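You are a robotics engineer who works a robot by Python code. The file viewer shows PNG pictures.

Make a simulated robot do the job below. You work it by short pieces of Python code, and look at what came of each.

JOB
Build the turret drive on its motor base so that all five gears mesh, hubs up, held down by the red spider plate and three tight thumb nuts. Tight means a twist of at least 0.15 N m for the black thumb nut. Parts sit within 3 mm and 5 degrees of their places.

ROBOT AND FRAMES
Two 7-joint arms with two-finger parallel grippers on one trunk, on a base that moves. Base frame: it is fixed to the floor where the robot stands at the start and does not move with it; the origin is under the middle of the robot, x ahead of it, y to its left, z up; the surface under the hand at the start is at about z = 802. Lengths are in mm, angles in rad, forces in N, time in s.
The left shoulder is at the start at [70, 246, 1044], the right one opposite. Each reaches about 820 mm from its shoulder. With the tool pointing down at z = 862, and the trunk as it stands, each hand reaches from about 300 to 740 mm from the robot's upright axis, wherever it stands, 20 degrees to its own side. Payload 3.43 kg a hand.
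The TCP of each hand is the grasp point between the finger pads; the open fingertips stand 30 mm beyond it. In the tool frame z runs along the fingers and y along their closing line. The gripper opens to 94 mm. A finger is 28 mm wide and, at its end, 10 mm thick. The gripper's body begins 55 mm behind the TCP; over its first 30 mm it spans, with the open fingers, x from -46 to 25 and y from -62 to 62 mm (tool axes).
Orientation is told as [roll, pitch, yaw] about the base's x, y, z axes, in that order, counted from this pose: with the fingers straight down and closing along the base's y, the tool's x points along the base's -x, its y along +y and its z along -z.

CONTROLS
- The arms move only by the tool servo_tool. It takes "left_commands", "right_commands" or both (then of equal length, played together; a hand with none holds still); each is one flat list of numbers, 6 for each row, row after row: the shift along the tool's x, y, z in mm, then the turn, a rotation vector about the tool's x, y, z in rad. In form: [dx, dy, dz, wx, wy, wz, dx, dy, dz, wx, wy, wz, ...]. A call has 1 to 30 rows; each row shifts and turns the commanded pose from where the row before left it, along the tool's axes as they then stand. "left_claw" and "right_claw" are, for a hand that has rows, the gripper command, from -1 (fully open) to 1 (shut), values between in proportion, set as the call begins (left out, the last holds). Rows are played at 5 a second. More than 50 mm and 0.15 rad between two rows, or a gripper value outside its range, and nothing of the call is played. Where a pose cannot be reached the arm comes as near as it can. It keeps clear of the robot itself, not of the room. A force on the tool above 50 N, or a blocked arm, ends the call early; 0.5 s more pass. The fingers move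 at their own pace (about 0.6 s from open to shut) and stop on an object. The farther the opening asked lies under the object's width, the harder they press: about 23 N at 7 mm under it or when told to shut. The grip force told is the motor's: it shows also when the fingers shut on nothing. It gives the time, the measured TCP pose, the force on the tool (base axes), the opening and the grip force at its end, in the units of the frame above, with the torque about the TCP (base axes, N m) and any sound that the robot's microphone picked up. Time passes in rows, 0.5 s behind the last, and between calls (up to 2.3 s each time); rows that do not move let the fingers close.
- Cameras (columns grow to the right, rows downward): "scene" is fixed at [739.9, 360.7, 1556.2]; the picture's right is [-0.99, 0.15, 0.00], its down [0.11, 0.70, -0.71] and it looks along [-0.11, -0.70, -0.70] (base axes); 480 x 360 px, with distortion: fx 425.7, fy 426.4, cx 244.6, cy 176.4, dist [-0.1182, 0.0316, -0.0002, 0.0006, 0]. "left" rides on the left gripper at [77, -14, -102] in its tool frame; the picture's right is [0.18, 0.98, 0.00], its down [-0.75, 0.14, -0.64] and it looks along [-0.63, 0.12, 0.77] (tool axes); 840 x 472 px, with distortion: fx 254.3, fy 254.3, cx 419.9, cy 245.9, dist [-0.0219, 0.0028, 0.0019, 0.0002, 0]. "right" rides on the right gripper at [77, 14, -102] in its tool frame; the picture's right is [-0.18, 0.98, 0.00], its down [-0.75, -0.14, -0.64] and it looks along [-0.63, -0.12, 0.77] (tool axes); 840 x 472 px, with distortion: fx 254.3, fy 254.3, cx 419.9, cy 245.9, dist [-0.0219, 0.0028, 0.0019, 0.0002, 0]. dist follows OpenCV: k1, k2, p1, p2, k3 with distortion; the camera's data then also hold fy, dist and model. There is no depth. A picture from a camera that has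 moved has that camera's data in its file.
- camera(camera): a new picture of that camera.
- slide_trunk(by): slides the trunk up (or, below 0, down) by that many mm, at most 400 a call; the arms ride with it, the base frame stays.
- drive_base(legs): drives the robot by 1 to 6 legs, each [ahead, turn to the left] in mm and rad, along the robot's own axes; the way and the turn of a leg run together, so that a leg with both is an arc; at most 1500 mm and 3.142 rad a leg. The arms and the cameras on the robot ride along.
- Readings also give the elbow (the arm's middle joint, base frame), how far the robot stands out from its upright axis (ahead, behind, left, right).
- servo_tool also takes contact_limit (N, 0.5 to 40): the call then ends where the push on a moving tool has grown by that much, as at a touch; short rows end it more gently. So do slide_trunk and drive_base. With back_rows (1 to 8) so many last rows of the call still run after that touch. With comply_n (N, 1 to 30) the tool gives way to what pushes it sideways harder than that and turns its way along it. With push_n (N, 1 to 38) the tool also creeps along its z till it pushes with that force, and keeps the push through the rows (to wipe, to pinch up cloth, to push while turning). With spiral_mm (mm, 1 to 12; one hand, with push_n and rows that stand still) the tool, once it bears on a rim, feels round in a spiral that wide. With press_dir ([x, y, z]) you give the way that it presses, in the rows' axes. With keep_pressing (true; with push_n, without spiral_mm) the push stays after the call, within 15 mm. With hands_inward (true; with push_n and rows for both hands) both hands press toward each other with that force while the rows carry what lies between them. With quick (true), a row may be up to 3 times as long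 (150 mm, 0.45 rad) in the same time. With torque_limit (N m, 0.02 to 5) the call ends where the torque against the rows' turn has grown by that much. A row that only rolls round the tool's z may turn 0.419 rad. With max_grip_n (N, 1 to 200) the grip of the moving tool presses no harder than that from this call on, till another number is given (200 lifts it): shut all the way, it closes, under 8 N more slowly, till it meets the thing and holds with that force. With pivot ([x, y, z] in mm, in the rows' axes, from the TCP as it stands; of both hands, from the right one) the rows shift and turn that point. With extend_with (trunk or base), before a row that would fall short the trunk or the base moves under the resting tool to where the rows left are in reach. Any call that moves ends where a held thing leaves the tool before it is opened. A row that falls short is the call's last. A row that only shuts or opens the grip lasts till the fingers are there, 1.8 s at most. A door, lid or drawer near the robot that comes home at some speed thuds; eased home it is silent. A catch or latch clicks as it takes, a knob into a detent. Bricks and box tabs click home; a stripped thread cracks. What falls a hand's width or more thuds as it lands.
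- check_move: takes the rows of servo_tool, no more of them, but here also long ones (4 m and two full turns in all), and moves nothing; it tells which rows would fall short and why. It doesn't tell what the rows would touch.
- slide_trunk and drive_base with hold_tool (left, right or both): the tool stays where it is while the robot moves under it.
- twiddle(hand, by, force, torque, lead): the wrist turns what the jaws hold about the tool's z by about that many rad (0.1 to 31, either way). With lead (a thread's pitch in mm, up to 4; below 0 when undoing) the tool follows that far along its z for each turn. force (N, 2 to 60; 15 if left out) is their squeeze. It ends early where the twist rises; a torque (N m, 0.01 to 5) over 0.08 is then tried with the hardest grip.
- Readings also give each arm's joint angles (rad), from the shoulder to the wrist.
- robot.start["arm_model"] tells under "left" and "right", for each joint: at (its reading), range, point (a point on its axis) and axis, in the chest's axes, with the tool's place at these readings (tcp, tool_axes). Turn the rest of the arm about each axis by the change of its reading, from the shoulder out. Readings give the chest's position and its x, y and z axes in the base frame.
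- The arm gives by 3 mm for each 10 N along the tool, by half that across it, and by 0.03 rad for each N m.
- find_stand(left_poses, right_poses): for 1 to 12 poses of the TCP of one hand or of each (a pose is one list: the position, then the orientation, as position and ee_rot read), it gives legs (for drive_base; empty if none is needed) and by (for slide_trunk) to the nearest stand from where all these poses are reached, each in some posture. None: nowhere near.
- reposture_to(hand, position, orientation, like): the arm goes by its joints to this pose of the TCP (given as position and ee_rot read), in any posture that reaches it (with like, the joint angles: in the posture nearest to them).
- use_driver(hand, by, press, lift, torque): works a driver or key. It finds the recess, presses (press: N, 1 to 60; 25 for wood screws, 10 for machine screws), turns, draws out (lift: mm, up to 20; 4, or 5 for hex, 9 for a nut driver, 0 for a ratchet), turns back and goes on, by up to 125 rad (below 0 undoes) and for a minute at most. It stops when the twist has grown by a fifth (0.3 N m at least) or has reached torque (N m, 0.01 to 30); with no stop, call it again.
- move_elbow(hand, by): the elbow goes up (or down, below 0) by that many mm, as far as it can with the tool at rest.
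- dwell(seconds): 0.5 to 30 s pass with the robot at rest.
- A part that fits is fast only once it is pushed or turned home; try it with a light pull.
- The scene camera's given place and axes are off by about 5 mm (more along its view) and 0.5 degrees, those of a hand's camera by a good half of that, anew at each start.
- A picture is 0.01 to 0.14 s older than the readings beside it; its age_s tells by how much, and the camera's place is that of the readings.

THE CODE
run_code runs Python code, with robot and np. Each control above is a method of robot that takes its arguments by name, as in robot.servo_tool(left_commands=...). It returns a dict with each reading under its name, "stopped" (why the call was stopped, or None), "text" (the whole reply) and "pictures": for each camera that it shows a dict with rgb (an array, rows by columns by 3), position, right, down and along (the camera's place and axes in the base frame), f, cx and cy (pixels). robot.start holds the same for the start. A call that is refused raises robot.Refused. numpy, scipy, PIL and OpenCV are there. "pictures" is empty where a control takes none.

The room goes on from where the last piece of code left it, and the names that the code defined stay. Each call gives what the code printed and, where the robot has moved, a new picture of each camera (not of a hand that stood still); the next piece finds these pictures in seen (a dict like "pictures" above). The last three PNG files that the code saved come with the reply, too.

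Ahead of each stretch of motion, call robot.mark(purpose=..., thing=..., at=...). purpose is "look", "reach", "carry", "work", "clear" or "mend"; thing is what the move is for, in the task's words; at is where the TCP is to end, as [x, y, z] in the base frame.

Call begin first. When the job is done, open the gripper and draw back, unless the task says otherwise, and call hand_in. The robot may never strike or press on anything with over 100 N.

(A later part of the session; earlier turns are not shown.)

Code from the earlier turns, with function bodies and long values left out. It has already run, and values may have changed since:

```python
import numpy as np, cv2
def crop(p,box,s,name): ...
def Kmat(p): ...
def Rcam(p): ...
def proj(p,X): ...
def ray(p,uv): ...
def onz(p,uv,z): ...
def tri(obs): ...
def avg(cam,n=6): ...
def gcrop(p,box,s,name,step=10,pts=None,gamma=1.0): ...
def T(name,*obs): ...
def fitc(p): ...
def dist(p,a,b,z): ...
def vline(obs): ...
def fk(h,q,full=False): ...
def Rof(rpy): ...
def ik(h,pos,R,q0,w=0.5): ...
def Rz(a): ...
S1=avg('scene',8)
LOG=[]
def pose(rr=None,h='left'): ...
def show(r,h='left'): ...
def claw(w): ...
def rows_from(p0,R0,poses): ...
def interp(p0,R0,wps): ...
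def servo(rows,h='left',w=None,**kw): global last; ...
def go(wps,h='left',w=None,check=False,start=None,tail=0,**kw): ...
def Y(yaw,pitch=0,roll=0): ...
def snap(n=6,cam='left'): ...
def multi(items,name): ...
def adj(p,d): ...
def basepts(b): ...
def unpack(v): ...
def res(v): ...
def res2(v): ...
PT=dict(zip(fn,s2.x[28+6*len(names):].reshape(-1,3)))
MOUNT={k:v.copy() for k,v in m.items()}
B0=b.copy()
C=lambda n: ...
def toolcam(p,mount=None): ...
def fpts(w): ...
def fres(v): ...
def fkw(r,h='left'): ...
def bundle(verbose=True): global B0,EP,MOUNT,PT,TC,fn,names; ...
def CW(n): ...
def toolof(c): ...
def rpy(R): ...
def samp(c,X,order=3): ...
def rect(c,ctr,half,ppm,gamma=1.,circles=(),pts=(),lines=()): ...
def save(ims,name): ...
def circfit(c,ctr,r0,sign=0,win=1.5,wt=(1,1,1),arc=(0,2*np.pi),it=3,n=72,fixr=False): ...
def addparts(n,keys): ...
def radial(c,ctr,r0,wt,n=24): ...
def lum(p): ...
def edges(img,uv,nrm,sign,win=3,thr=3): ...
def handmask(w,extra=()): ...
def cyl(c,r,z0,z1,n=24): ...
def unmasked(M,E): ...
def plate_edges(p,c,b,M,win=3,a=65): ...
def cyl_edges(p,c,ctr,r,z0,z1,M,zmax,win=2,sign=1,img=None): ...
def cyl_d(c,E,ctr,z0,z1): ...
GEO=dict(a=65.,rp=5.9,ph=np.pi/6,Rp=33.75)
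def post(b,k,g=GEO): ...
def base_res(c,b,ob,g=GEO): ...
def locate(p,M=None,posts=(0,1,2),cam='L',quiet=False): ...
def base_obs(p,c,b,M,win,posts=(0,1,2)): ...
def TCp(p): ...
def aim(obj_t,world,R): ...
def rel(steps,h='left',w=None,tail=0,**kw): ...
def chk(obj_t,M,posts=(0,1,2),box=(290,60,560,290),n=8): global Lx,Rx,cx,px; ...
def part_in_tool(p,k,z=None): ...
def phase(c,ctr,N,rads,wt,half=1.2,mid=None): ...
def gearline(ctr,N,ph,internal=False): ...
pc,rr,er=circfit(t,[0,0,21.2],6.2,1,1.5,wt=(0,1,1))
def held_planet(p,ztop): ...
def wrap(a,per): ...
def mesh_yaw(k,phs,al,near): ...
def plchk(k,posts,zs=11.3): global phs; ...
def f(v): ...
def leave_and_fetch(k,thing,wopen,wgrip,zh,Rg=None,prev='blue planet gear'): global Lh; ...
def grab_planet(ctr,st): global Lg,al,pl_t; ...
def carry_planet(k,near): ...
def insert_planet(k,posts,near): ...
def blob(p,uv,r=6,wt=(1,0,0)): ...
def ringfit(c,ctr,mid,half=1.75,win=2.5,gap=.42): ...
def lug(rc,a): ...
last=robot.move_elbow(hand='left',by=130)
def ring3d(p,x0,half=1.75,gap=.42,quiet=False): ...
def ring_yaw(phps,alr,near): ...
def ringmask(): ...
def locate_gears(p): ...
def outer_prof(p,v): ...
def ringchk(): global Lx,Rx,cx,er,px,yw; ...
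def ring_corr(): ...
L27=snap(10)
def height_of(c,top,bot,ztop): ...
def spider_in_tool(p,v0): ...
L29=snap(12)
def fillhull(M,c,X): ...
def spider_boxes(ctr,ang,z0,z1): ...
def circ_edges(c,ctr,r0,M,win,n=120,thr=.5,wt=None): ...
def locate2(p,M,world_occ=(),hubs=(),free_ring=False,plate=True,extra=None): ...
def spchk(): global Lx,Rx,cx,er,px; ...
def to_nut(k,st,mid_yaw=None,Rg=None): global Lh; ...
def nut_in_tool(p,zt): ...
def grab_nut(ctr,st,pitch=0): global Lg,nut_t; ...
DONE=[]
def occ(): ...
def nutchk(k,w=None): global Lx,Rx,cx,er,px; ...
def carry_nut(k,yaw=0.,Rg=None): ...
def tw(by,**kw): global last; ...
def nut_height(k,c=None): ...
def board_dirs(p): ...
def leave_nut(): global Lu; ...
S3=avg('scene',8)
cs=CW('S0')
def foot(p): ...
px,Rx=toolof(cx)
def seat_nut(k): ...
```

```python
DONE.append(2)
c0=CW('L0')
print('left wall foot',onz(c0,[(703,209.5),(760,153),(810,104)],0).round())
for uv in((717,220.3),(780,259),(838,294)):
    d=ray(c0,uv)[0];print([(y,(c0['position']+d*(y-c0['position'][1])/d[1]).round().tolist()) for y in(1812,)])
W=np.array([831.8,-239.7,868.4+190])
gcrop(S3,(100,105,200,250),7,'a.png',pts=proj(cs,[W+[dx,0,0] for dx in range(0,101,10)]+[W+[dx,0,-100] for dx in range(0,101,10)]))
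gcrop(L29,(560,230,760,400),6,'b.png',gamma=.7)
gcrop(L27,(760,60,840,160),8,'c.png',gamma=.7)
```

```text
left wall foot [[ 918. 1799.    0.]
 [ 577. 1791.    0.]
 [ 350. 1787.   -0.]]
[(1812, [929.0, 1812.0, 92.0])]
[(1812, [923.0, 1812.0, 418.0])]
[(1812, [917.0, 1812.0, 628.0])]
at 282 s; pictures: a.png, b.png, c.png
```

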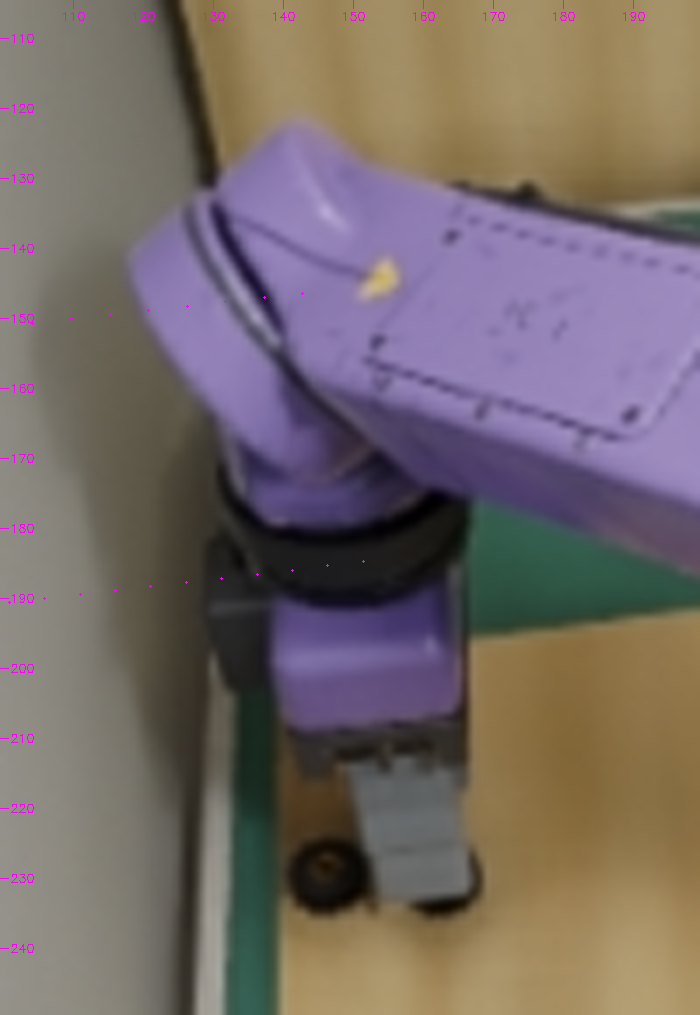

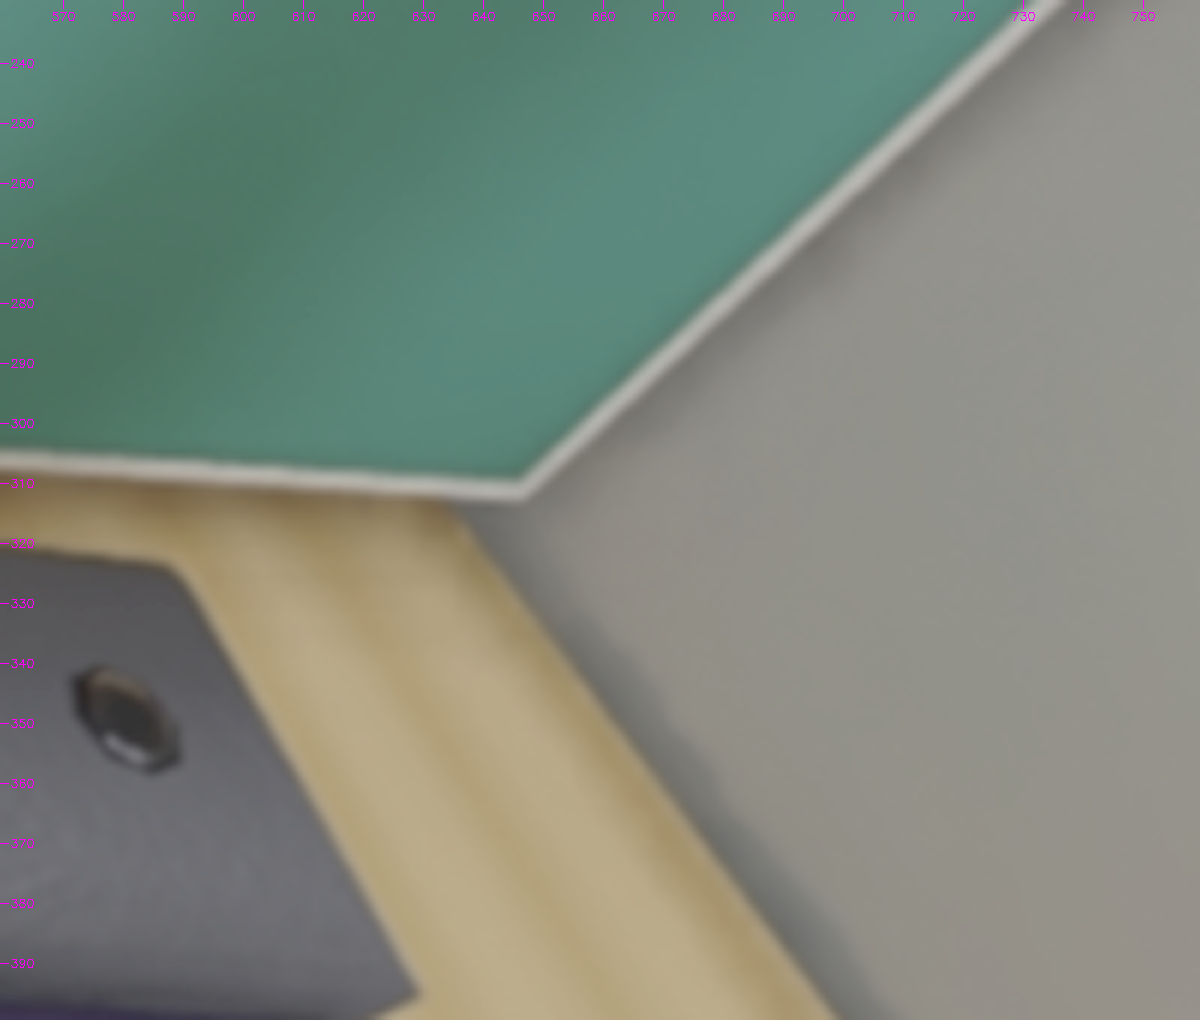

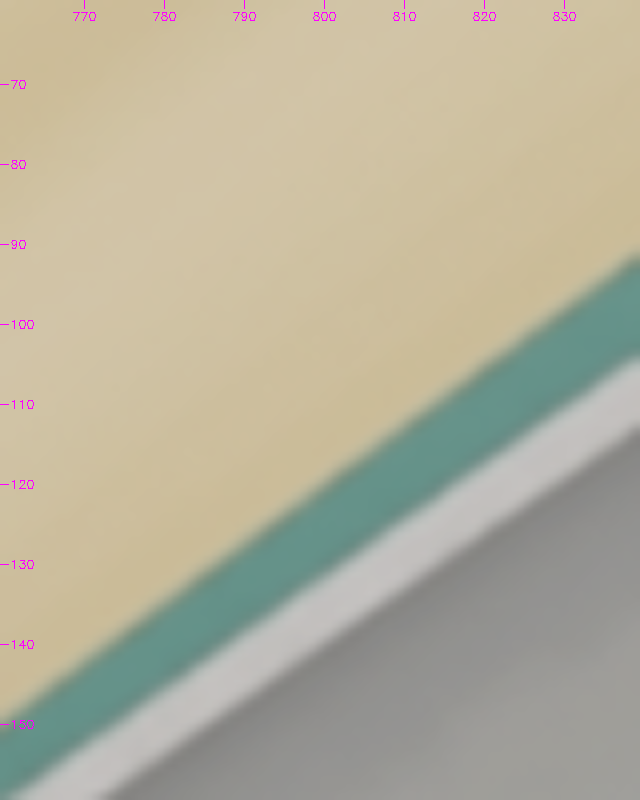

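```python
st=leave_nut();L32=Lu
Rg=Y(0);tg=PT['nut1']+[-11,0,46];d=tg-st[0];d[2]=0;d/=np.linalg.norm(d);y0=rpy(st[1])[2]
wps=[(st[0]+d*40+[0,0,5],Y(y0*.87)),(tg-d*55+[0,0,42],Y(y0*.08),36),(tg-d*7+[0,0,10],Rg,22),(tg,Rg,8)]
go(wps,start=st,check=True)
robot.mark(purpose='reach',thing='black thumb nut',at=[865,-243,843])
go(wps,start=st,w=31,tail=1);print(last['left_elbow'],last['left_joint angles'])
Lh=snap(10);ctr,st=part_in_tool(Lh,'nut1')
S5=avg('scene',6);gcrop(S5,(80,105,200,260),6,'b.png')
```

```text
t 283.0 pos [497.7, -345.9, 955.7] rot [-0.004, -0.016, -2.793] F [-0.4, 0.1, -0.3] T [-0.01, -0.01, 0.0] w 37.5 g 0.1 stop None
   | left joints allow a turn about the tool's z of: [3.491, -4.538]
25 every row is in reach
t 288.5 pos [851.6, -242.3, 864.7] rot [-0.004, 0.012, 0.001] F [0.5, -0.2, 0.7] T [0.01, -0.03, 0.03] w 31.6 g 0.1 stop None
   | left joints allow a turn about the tool's z of: [4.363, -2.269]
[587.0, -68.3, 1164.9] [2.161, 0.436, 0.108, 1.007, 0.038, -1.37, 1.004]
nut1 [ 866.248 -243.482  822.917] 3.06 0.05 tool [ 850.81  -242.545  864.728] [-0.004  0.013  0.002] in tool [-15.989  -0.806  41.606]
at 288 s; pictures: scene, left, a.png, b.png
```

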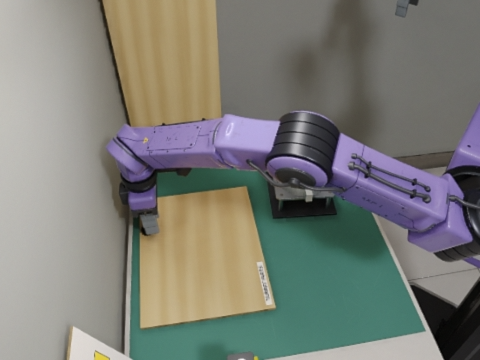

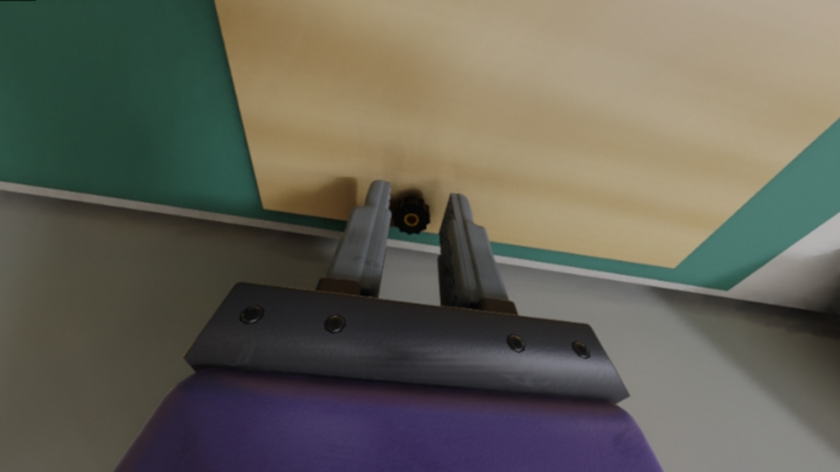

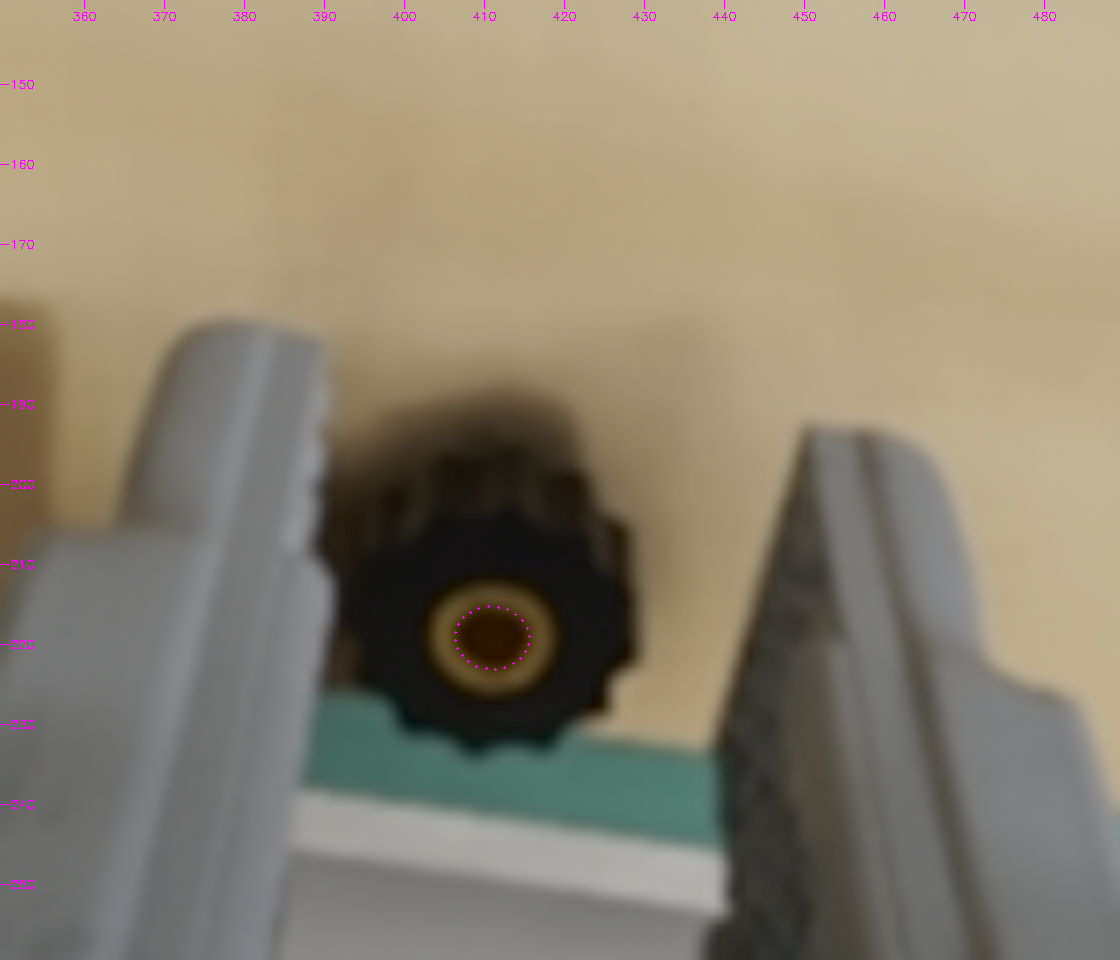

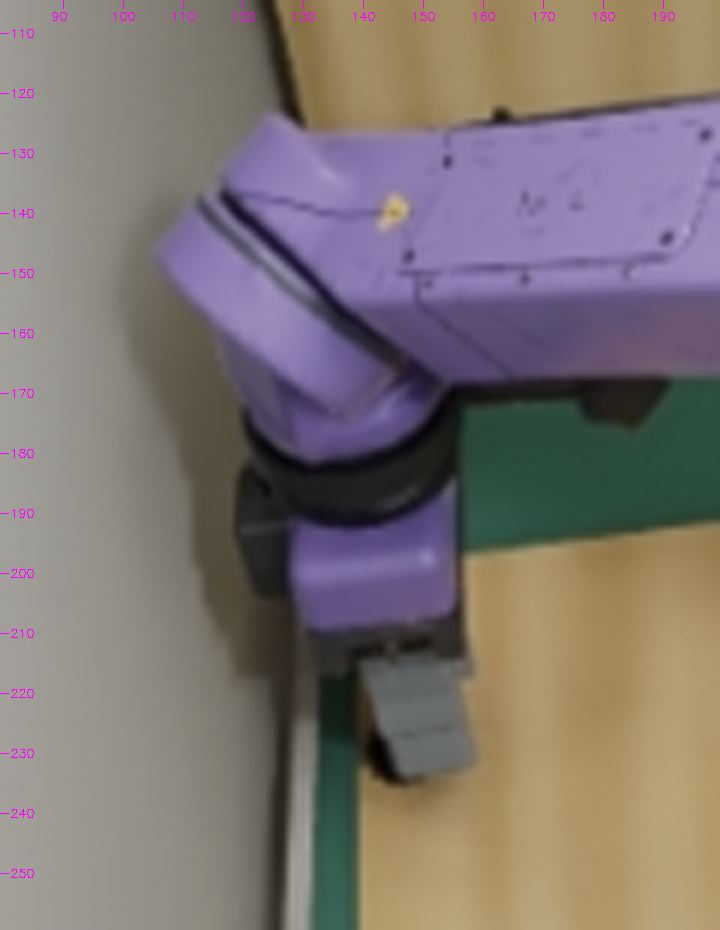

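```python
c=adj(Lh,MOUNT['L']);ph=phase(c,ctr,12,(11.3,11.7,12.1),(-1,-1,0),1.2,0.);yw=wrap(ph+np.pi/12,np.pi/6);print(yw)
Rg=Y(np.clip(yw,-.2,.2),-.003);tg=ctr-Rg@[.3,-.2,20]
go([(tg+[-2,0,14],Rg,5),(tg+[0,0,4],Rg,4),(tg,Rg,2)],start=st,contact_limit=3)
assert last['left_position'][2]<846.5 and not last['stopped']
servo([0]*12,w=0)
Lg=snap(10);z=toolof(adj(Lg,MOUNT['L']))[0][2];zt=(z+last['left_position'][2])/2-823.2;print('zt',zt)
nut_t=nut_in_tool(Lg,zt)+[0,0,12]
assert 22<last['left_width']<25
carry_nut(1,-.1)
nut_in_tool(Lx,nut_t[2]-12)
```

```text
phase deg [2.2 2.3 2.4] amp [14.4 16.5 15.5]
-0.221498942991116
t 290.8 pos [868.3, -243.4, 844.0] rot [0.001, 0.003, -0.199] F [0.6, -0.3, -0.4] T [-0.01, 0.01, -0.03] w 31.6 g 0.1 stop None
   | left joints allow a turn about the tool's z of: [4.189, -2.443]
t 291.5 pos [868.3, -243.4, 843.8] rot [0.001, -0.005, -0.199] F [-0.8, 0.5, 0.0] T [0.0, 0.05, 0.02] w 23.8 g 23.1 stop None
   | left_mean force: [0.22, 0.4, -0.03]
   | right_mean force: [0.02, -0.22, 0.1]
   | left joints allow a turn about the tool's z of: [4.189, -2.443]
zt 19.79344235126507
nut in tool (array([ 2.245, -0.088, 19.793]), np.float64(4.964932344413277), np.float64(0.10312681030788884)) (array([ 2.399, -0.127, 19.793]), np.float64(3.2372687869341195), np.float64(0.09510241107741013))
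16 every row is in reach
t 295.3 pos [473.0, -292.9, 941.2] rot [0.0, 0.005, -0.106] F [1.3, 0.1, -0.1] T [-0.02, 0.04, 0.02] w 23.8 g 22.8 stop None
   | left_mean force: [0.3, 0.2, -0.52]
   | right_mean force: [-0.03, -0.44, -0.31]
   | left joints allow a turn about the tool's z of: [6.283, -1.396]
[428.0, -17.3, 1321.0] [2.927, 0.194, 0.48, 2.171, -0.059, -1.047, 1.616]
locate2 [ 2.395  0.752  1.534  0.007 -0.003 -0.002 -0.22   0.899] [0, 9, 19, 10] [42, 37] 0.5
[ 473.513 -290.957  939.788] [-0.005  0.01  -0.104] ERR [-0.732  0.701 46.713]
nut in tool (array([ 2.261, -0.199, 19.793]), np.float64(4.926364028443165), np.float64(0.009687737695549092)) (array([ 2.326, -0.178, 19.793]), np.float64(3.243089406887606), np.float64(0.08688236721970743))
at 295 s; pictures: scene, left, a.png, b.png
```

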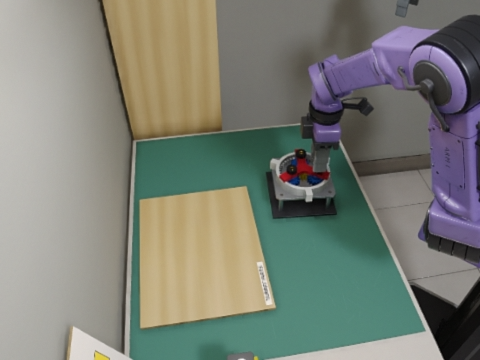

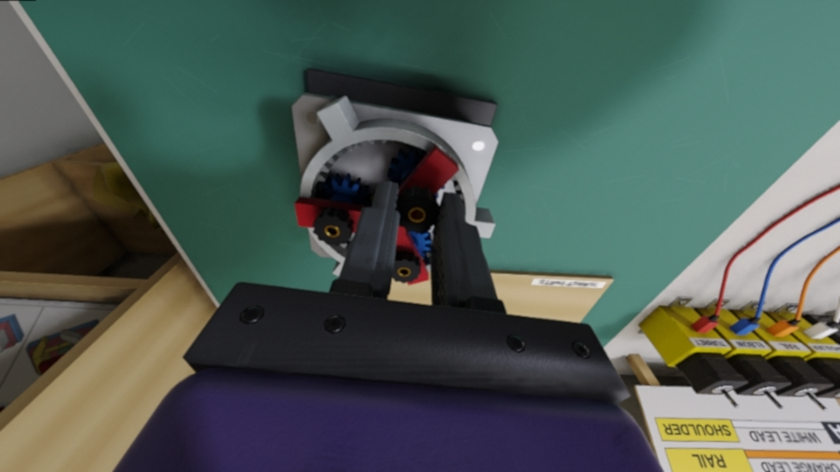

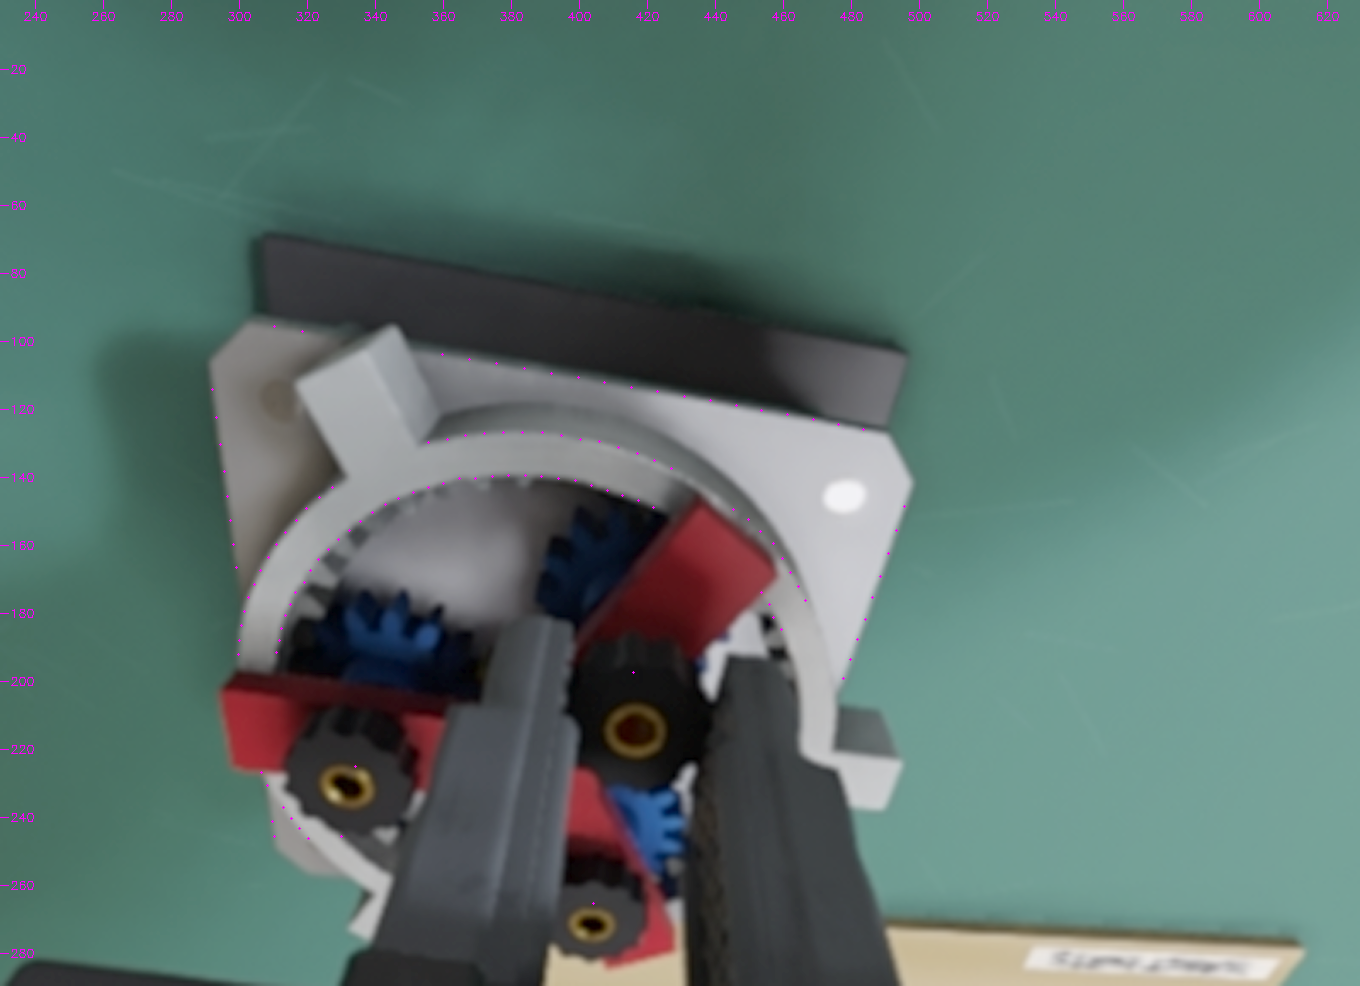

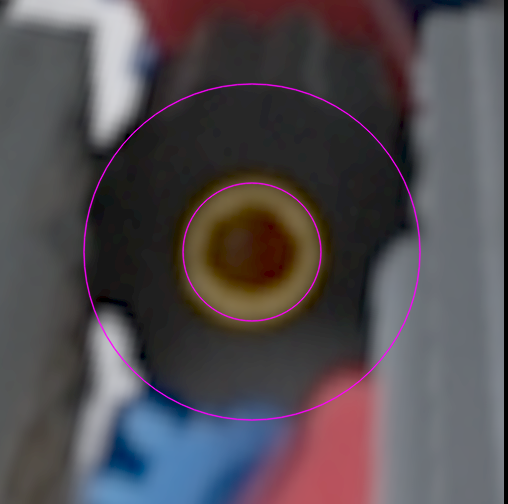

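```python
nut_height(2);nut_height(0)
nut_t=np.array([2.08,-.17,32.1]);er=px+Rx@nut_t-post(B0,1)
seat_nut(1)
nut_in_tool(Lx,nut_t[2]-12);nut_height(2);nut_height(0);nut_height(1)
```

```text
nut 2 top at [ 0.116  0.224 44.55 ] r 4.92
nut 0 top at [-0.015  0.004 44.6  ] r 4.98
t 296.1 pos [473.1, -292.8, 934.2] rot [-0.002, 0.005, -0.106] F [-0.9, 0.3, -0.1] T [0.01, 0.01, 0.0] w 23.8 g 22.8 stop None
   | left joints allow a turn about the tool's z of: [6.283, -1.396]
locate2 [ 0.89   1.084  0.891  0.006 -0.003 -0.002 -0.22   0.899] [0, 9, 20, 10] [39, 34] 0.5
[ 474.326 -290.871  932.777] [-0.005  0.011 -0.104] ERR [ 0.187  0.687 39.397]
t 298.1 pos [473.7, -294.2, 929.9] rot [0.0, 0.005, -0.107] F [0.7, 0.4, 0.6] T [0.01, -0.07, -0.02] w 23.7 g 23.0 stop stopped in row 7 (left hand): the force on the tool changed by as much as was asked; the commanded pose now lies on the row's line, as far along as the tool got
   | left joints allow a turn about the tool's z of: [6.283, -1.571]
   | stopped in row 7 (left hand): the force on the tool changed by as much as was asked; the commanded pose now lies on the row's line, as far along as the tool got
locate2 [ 1.408  0.135  1.079  0.007 -0.002 -0.002 -0.22   0.899] [0, 8, 19, 8] [43, 35] 0.5
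[ 474.576 -291.603  928.736] [-0.002  0.012 -0.106] ERR [ 0.431  0.052 35.357]
nut in tool (array([ 1.533, -0.167, 20.1  ]), np.float64(4.976685983778587), np.float64(0.09332126402157703)) (array([ 1.578, -0.178, 20.1  ]), np.float64(3.136520405162317), np.float64(0.09116736866465791))
nut 2 top at [ 0.069  0.097 44.4  ] r 4.9
nut 0 top at [ 0.023  0.032 44.25 ] r 5.03
nut 1 top at [-0.005 -0.057 49.1  ] r 5.1
at 298 s; pictures: scene, left, a.png, b.png
```

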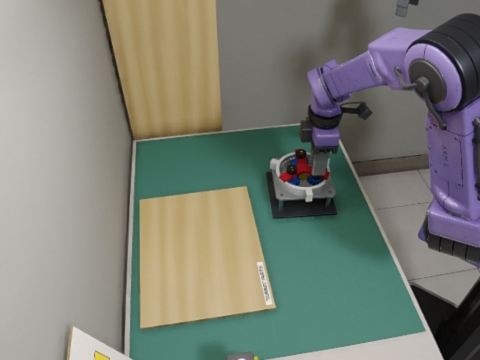

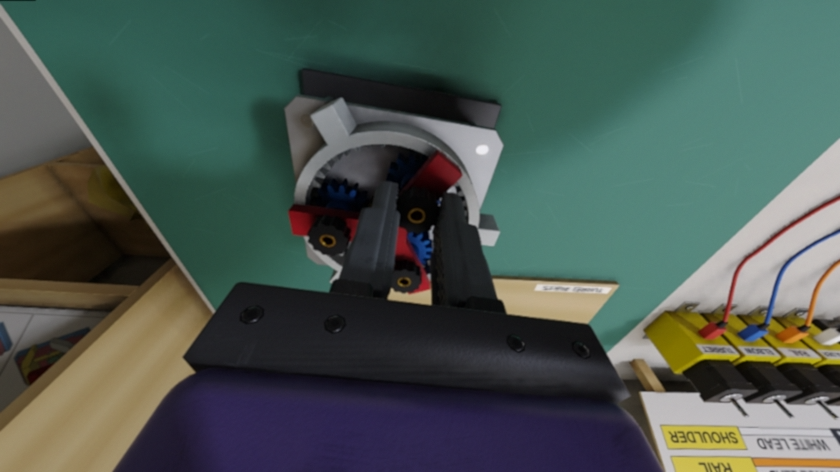

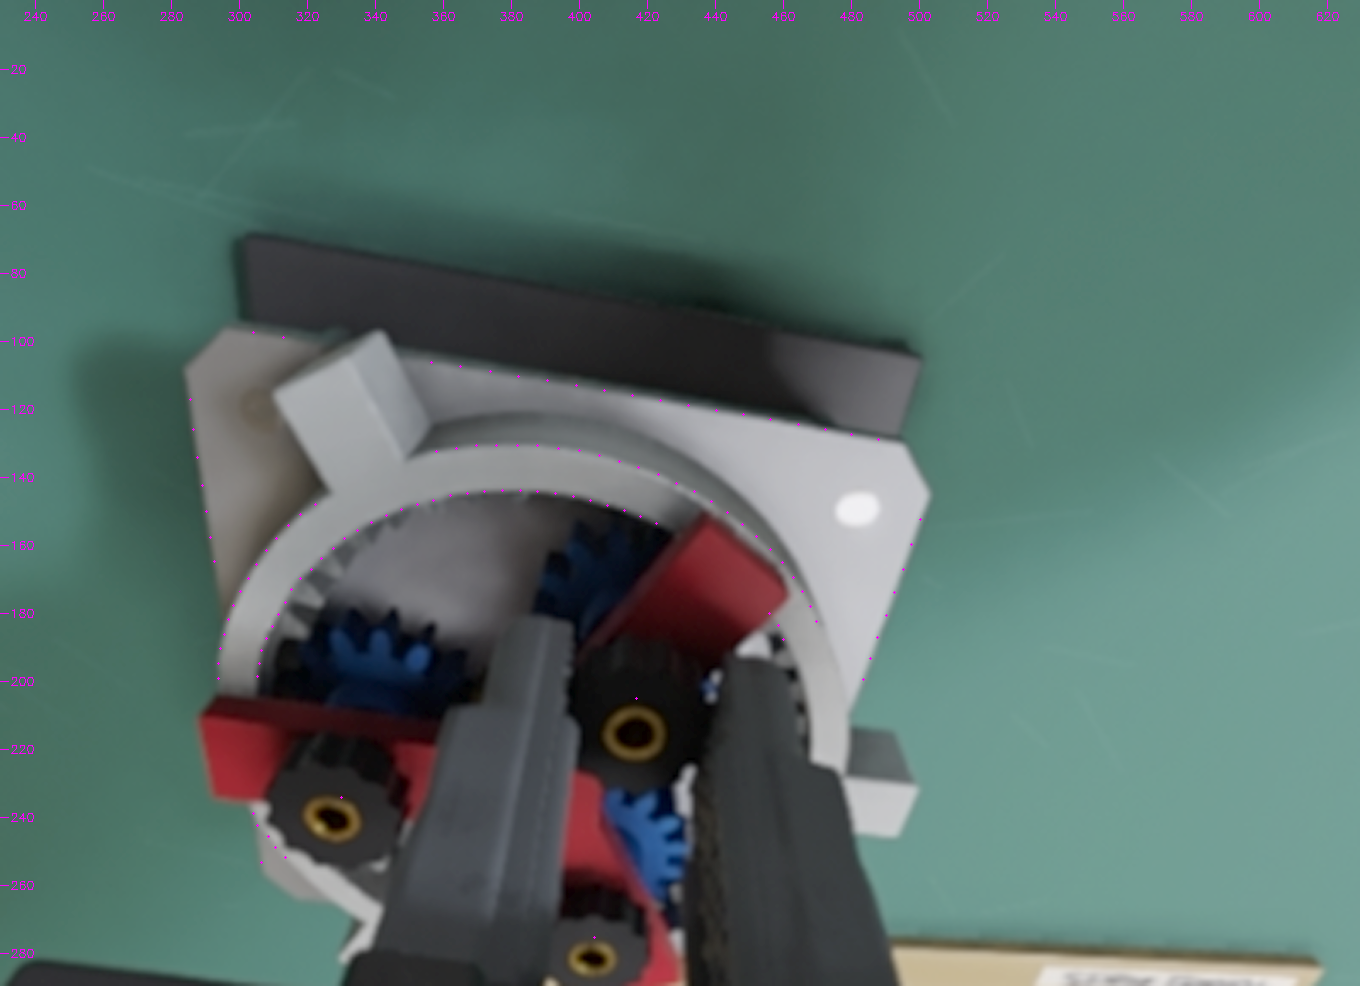

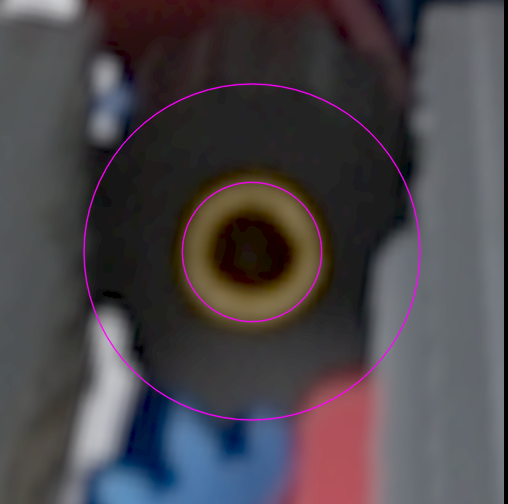

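```python
print(robot.check_move(left_commands=[0,0,0,0,0,.149]*21)['text'])
robot.mark(purpose='work',thing='black thumb nut',at=(post(B0,1)+[0,0,63]).round().tolist())
servo([0,0,0,0,0,.149]*21,push_n=3.5,pivot=[.35,0,30],torque_limit=.15)
print(last['left_joint angles'],last['left_elbow'])
nutchk(1);nut_in_tool(Lx,nut_t[2]-12);nut_height(1);nut_height(2)
```

```text
every row is in reach
t 302.9 pos [471.4, -291.3, 929.1] rot [0.005, -0.005, 3.055] F [-3.9, 1.2, 5.3] T [-0.01, 0.02, 0.03] w 23.7 g 23.5 stop None
   | left joints allow a turn about the tool's z of: [3.142, -4.712]
[2.4, 0.71, 0.979, 2.182, -0.616, -1.492, -0.817] [580.2, 16.9, 1208.1]
locate2 [-2.684  0.641  1.973  0.001  0.005  0.    -0.22   0.9  ] [2, 14, 1, 7] [49, 65] 0.46
[ 469.698 -291.261  927.72 ] [ 0.008 -0.003  3.059] ERR [ 0.     0.119 34.308]
nut in tool (array([ 1.647, -0.151, 20.1  ]), np.float64(5.047567705671642), np.float64(0.09581109415761224)) (array([ 1.745, -0.095, 20.1  ]), np.float64(3.168253755204336), np.float64(0.09251704516740222))
nut 1 top at [-0.008  0.251 46.9  ] r 5.15
nut 2 top at [ 0.127 -0.089 43.35 ] r 4.73
at 303 s; pictures: scene, left, a.png, b.png
```

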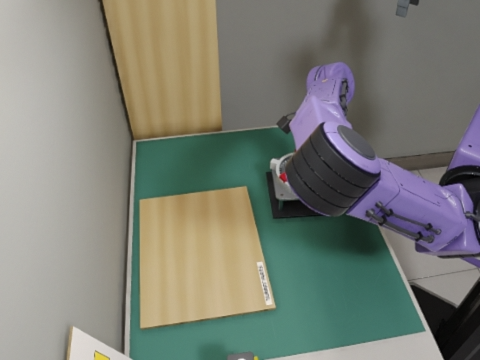

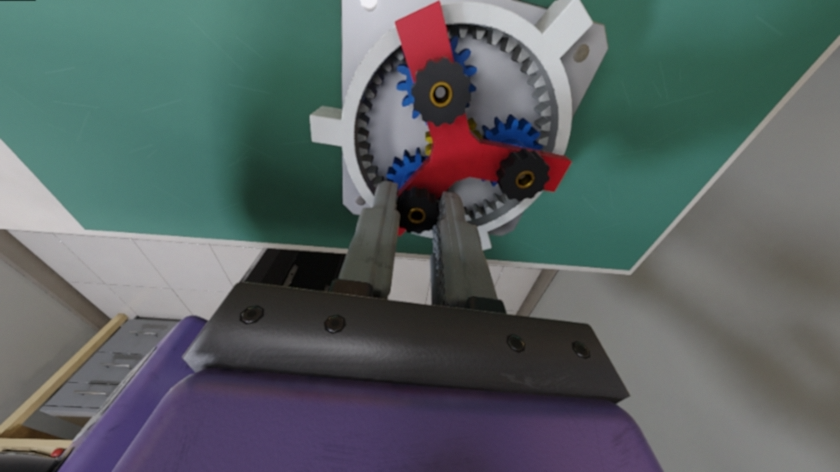

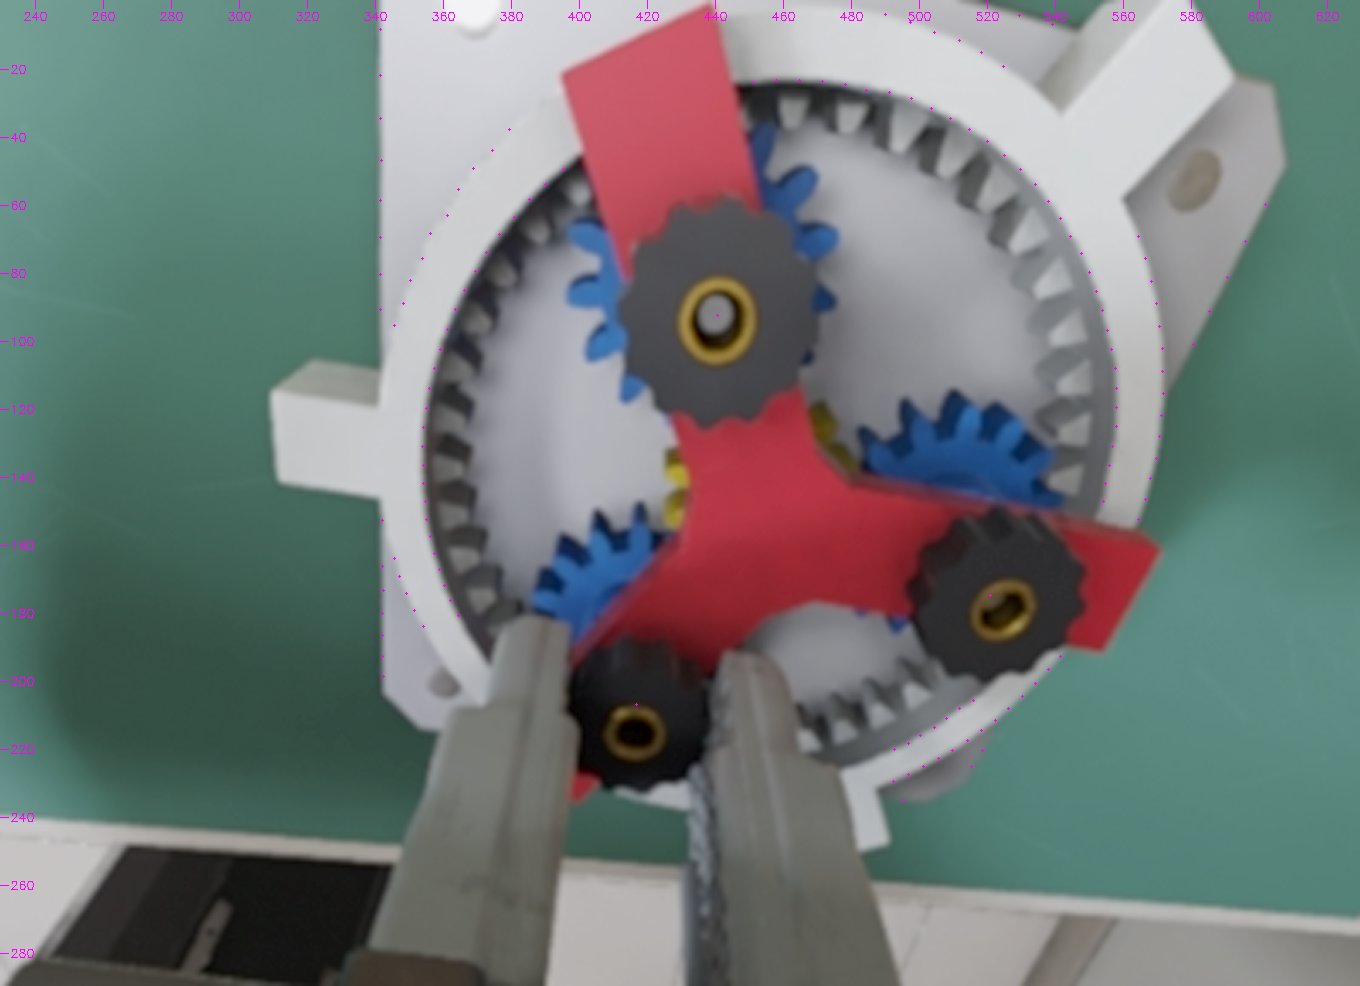

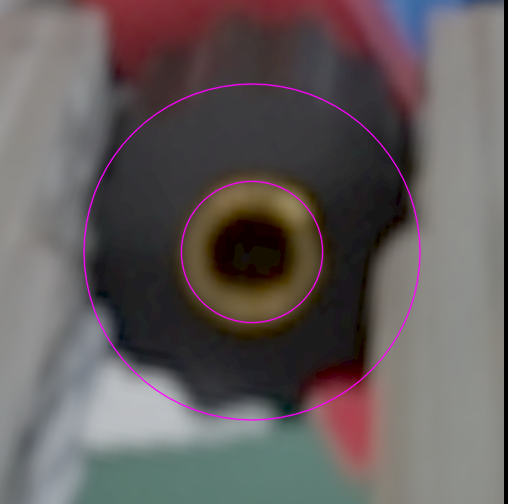

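```python
rel([((-.3,0,2),0,1)])
tw(30,lead=1,torque=.25)
nutchk(1);nut_height(1);nut_height(2)
```

```text
t 303.4 pos [471.4, -291.3, 929.1] rot [0.006, -0.009, 3.054] F [-4.1, 1.5, -1.3] T [-0.12, 0.0, -0.05] w 23.7 g 22.9 stop None
   | left joints allow a turn about the tool's z of: [3.142, -4.538]
t 361.9 pos [473.2, -291.5, 926.0] rot [-0.001, 0.003, -2.551] F [-0.2, 0.3, 0.1] T [-0.02, 0.0, 0.02] w 37.6 g 0.1 stop the twist at the wrist rose to the torque asked for
   | left_mean force: [0.12, 0.12, -0.06]
   | right_mean force: [0.08, -0.16, 0.39]
   | fingers rolled: 22.358
   | strokes: 10
   | stopped: the twist at the wrist rose to the torque asked for
[2.374, 0.719, 0.998, 2.189, -0.635, -1.513, -0.11] [579.9, 15.0, 1203.3]
locate2 [-0.329  0.217  1.952  0.001  0.009 -0.015 -0.219  0.899] [8, 17, 2, 2] [55, 53] 0.36
[ 471.471 -292.662  923.784] [-0.003  0.004 -2.532] ERR [ 1.449  0.455 30.388]
nut 1 top at [ 0.16  -0.179 43.55 ] r 4.85
nut 2 top at [ 0.411 -0.114 43.8  ] r 4.88
at 362 s; pictures: scene, left, a.png
```

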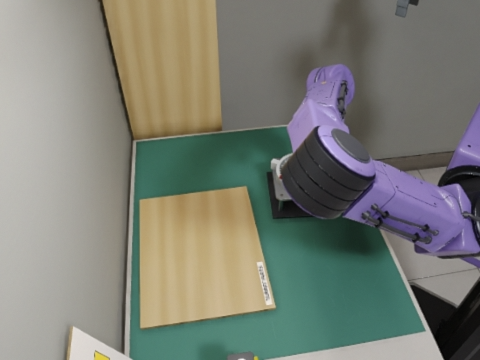

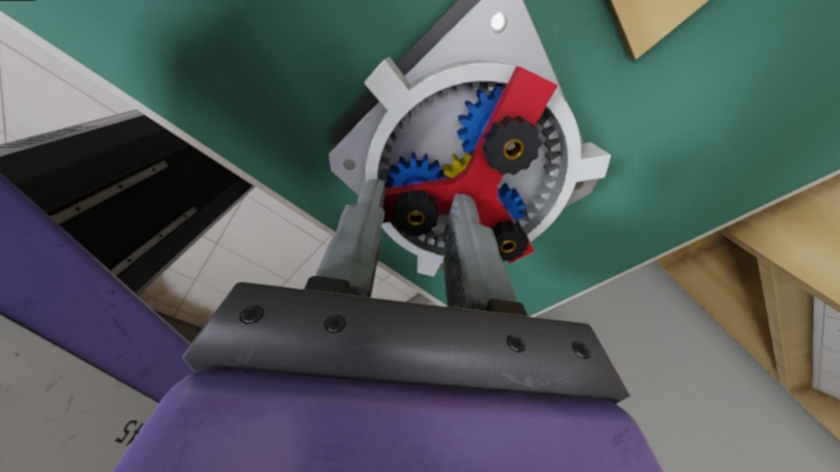

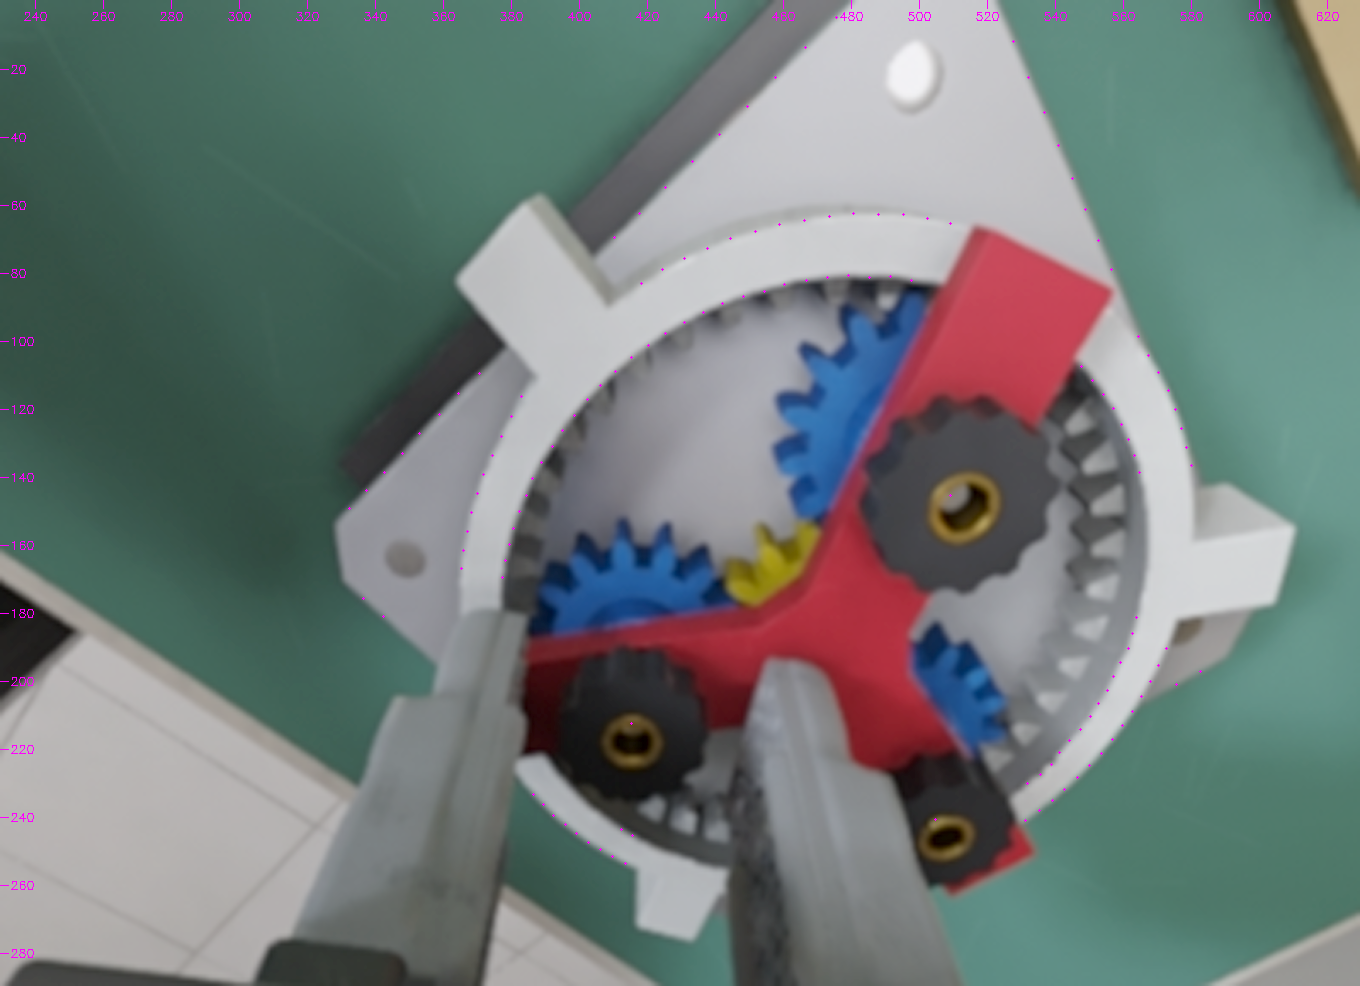

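```python
robot.mark(purpose='clear',thing='black thumb nut',at=[490,-320,1050])
rel([((0,0,30),0,2)])
rel([((17,-28,94),0,3)],w=94,tail=1)
B0[3]-=.017;SPW=spider_boxes(B0,B0[3]+GEO['ph'],B0[2]+22,B0[2]+30);DONE.append(1)
Lf=snap(10);cf,E,v=locate2(Lf,handmask(94),occ(),free_ring=True)
for k in range(3): nut_height(k,cf)
save([rect(cf,B0[:3]+[0,0,21.3],85,6,.8,circles=[(B0[0],B0[1],62.6)])],'a.png')
Sf=avg('scene',8);multi([(S1,(120,110,400,360),2.4,dict(step=40)),(Sf,(120,110,400,360),2.4,dict(step=40))],'b.png')
print([l for r_ in LOG for l in r_['text'].split('\n') if 'sound' in l or 'heard' in l or 'thud' in l or 'crack' in l])
```

```text
t 362.9 pos [471.9, -291.9, 957.0] rot [-0.001, 0.003, -2.549] F [0.2, 0.9, 0.3] T [-0.01, 0.01, -0.01] w 37.6 g 0.0 stop None
   | left joints allow a turn about the tool's z of: [3.84, -3.84]
t 364.2 pos [489.9, -318.6, 1051.5] rot [-0.001, 0.003, -2.549] F [0.5, -0.1, 0.4] T [0.04, 0.01, 0.03] w 93.6 g 0.1 stop None
   | left joints allow a turn about the tool's z of: [3.84, -3.665]
locate2 [-0.234  1.313  2.167 -0.001  0.     0.    -0.648  0.61 ] [17, 18, 7, 11] [73, 90] 0.53
nut 0 top at [-0.132  0.068 44.85 ] r 4.97
nut 1 top at [ 0.049 -0.144 44.65 ] r 5.09
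nut 2 top at [-0.021  0.007 44.15 ] r 5.07
[]
at 364 s; pictures: scene, left, a.png, b.png
```

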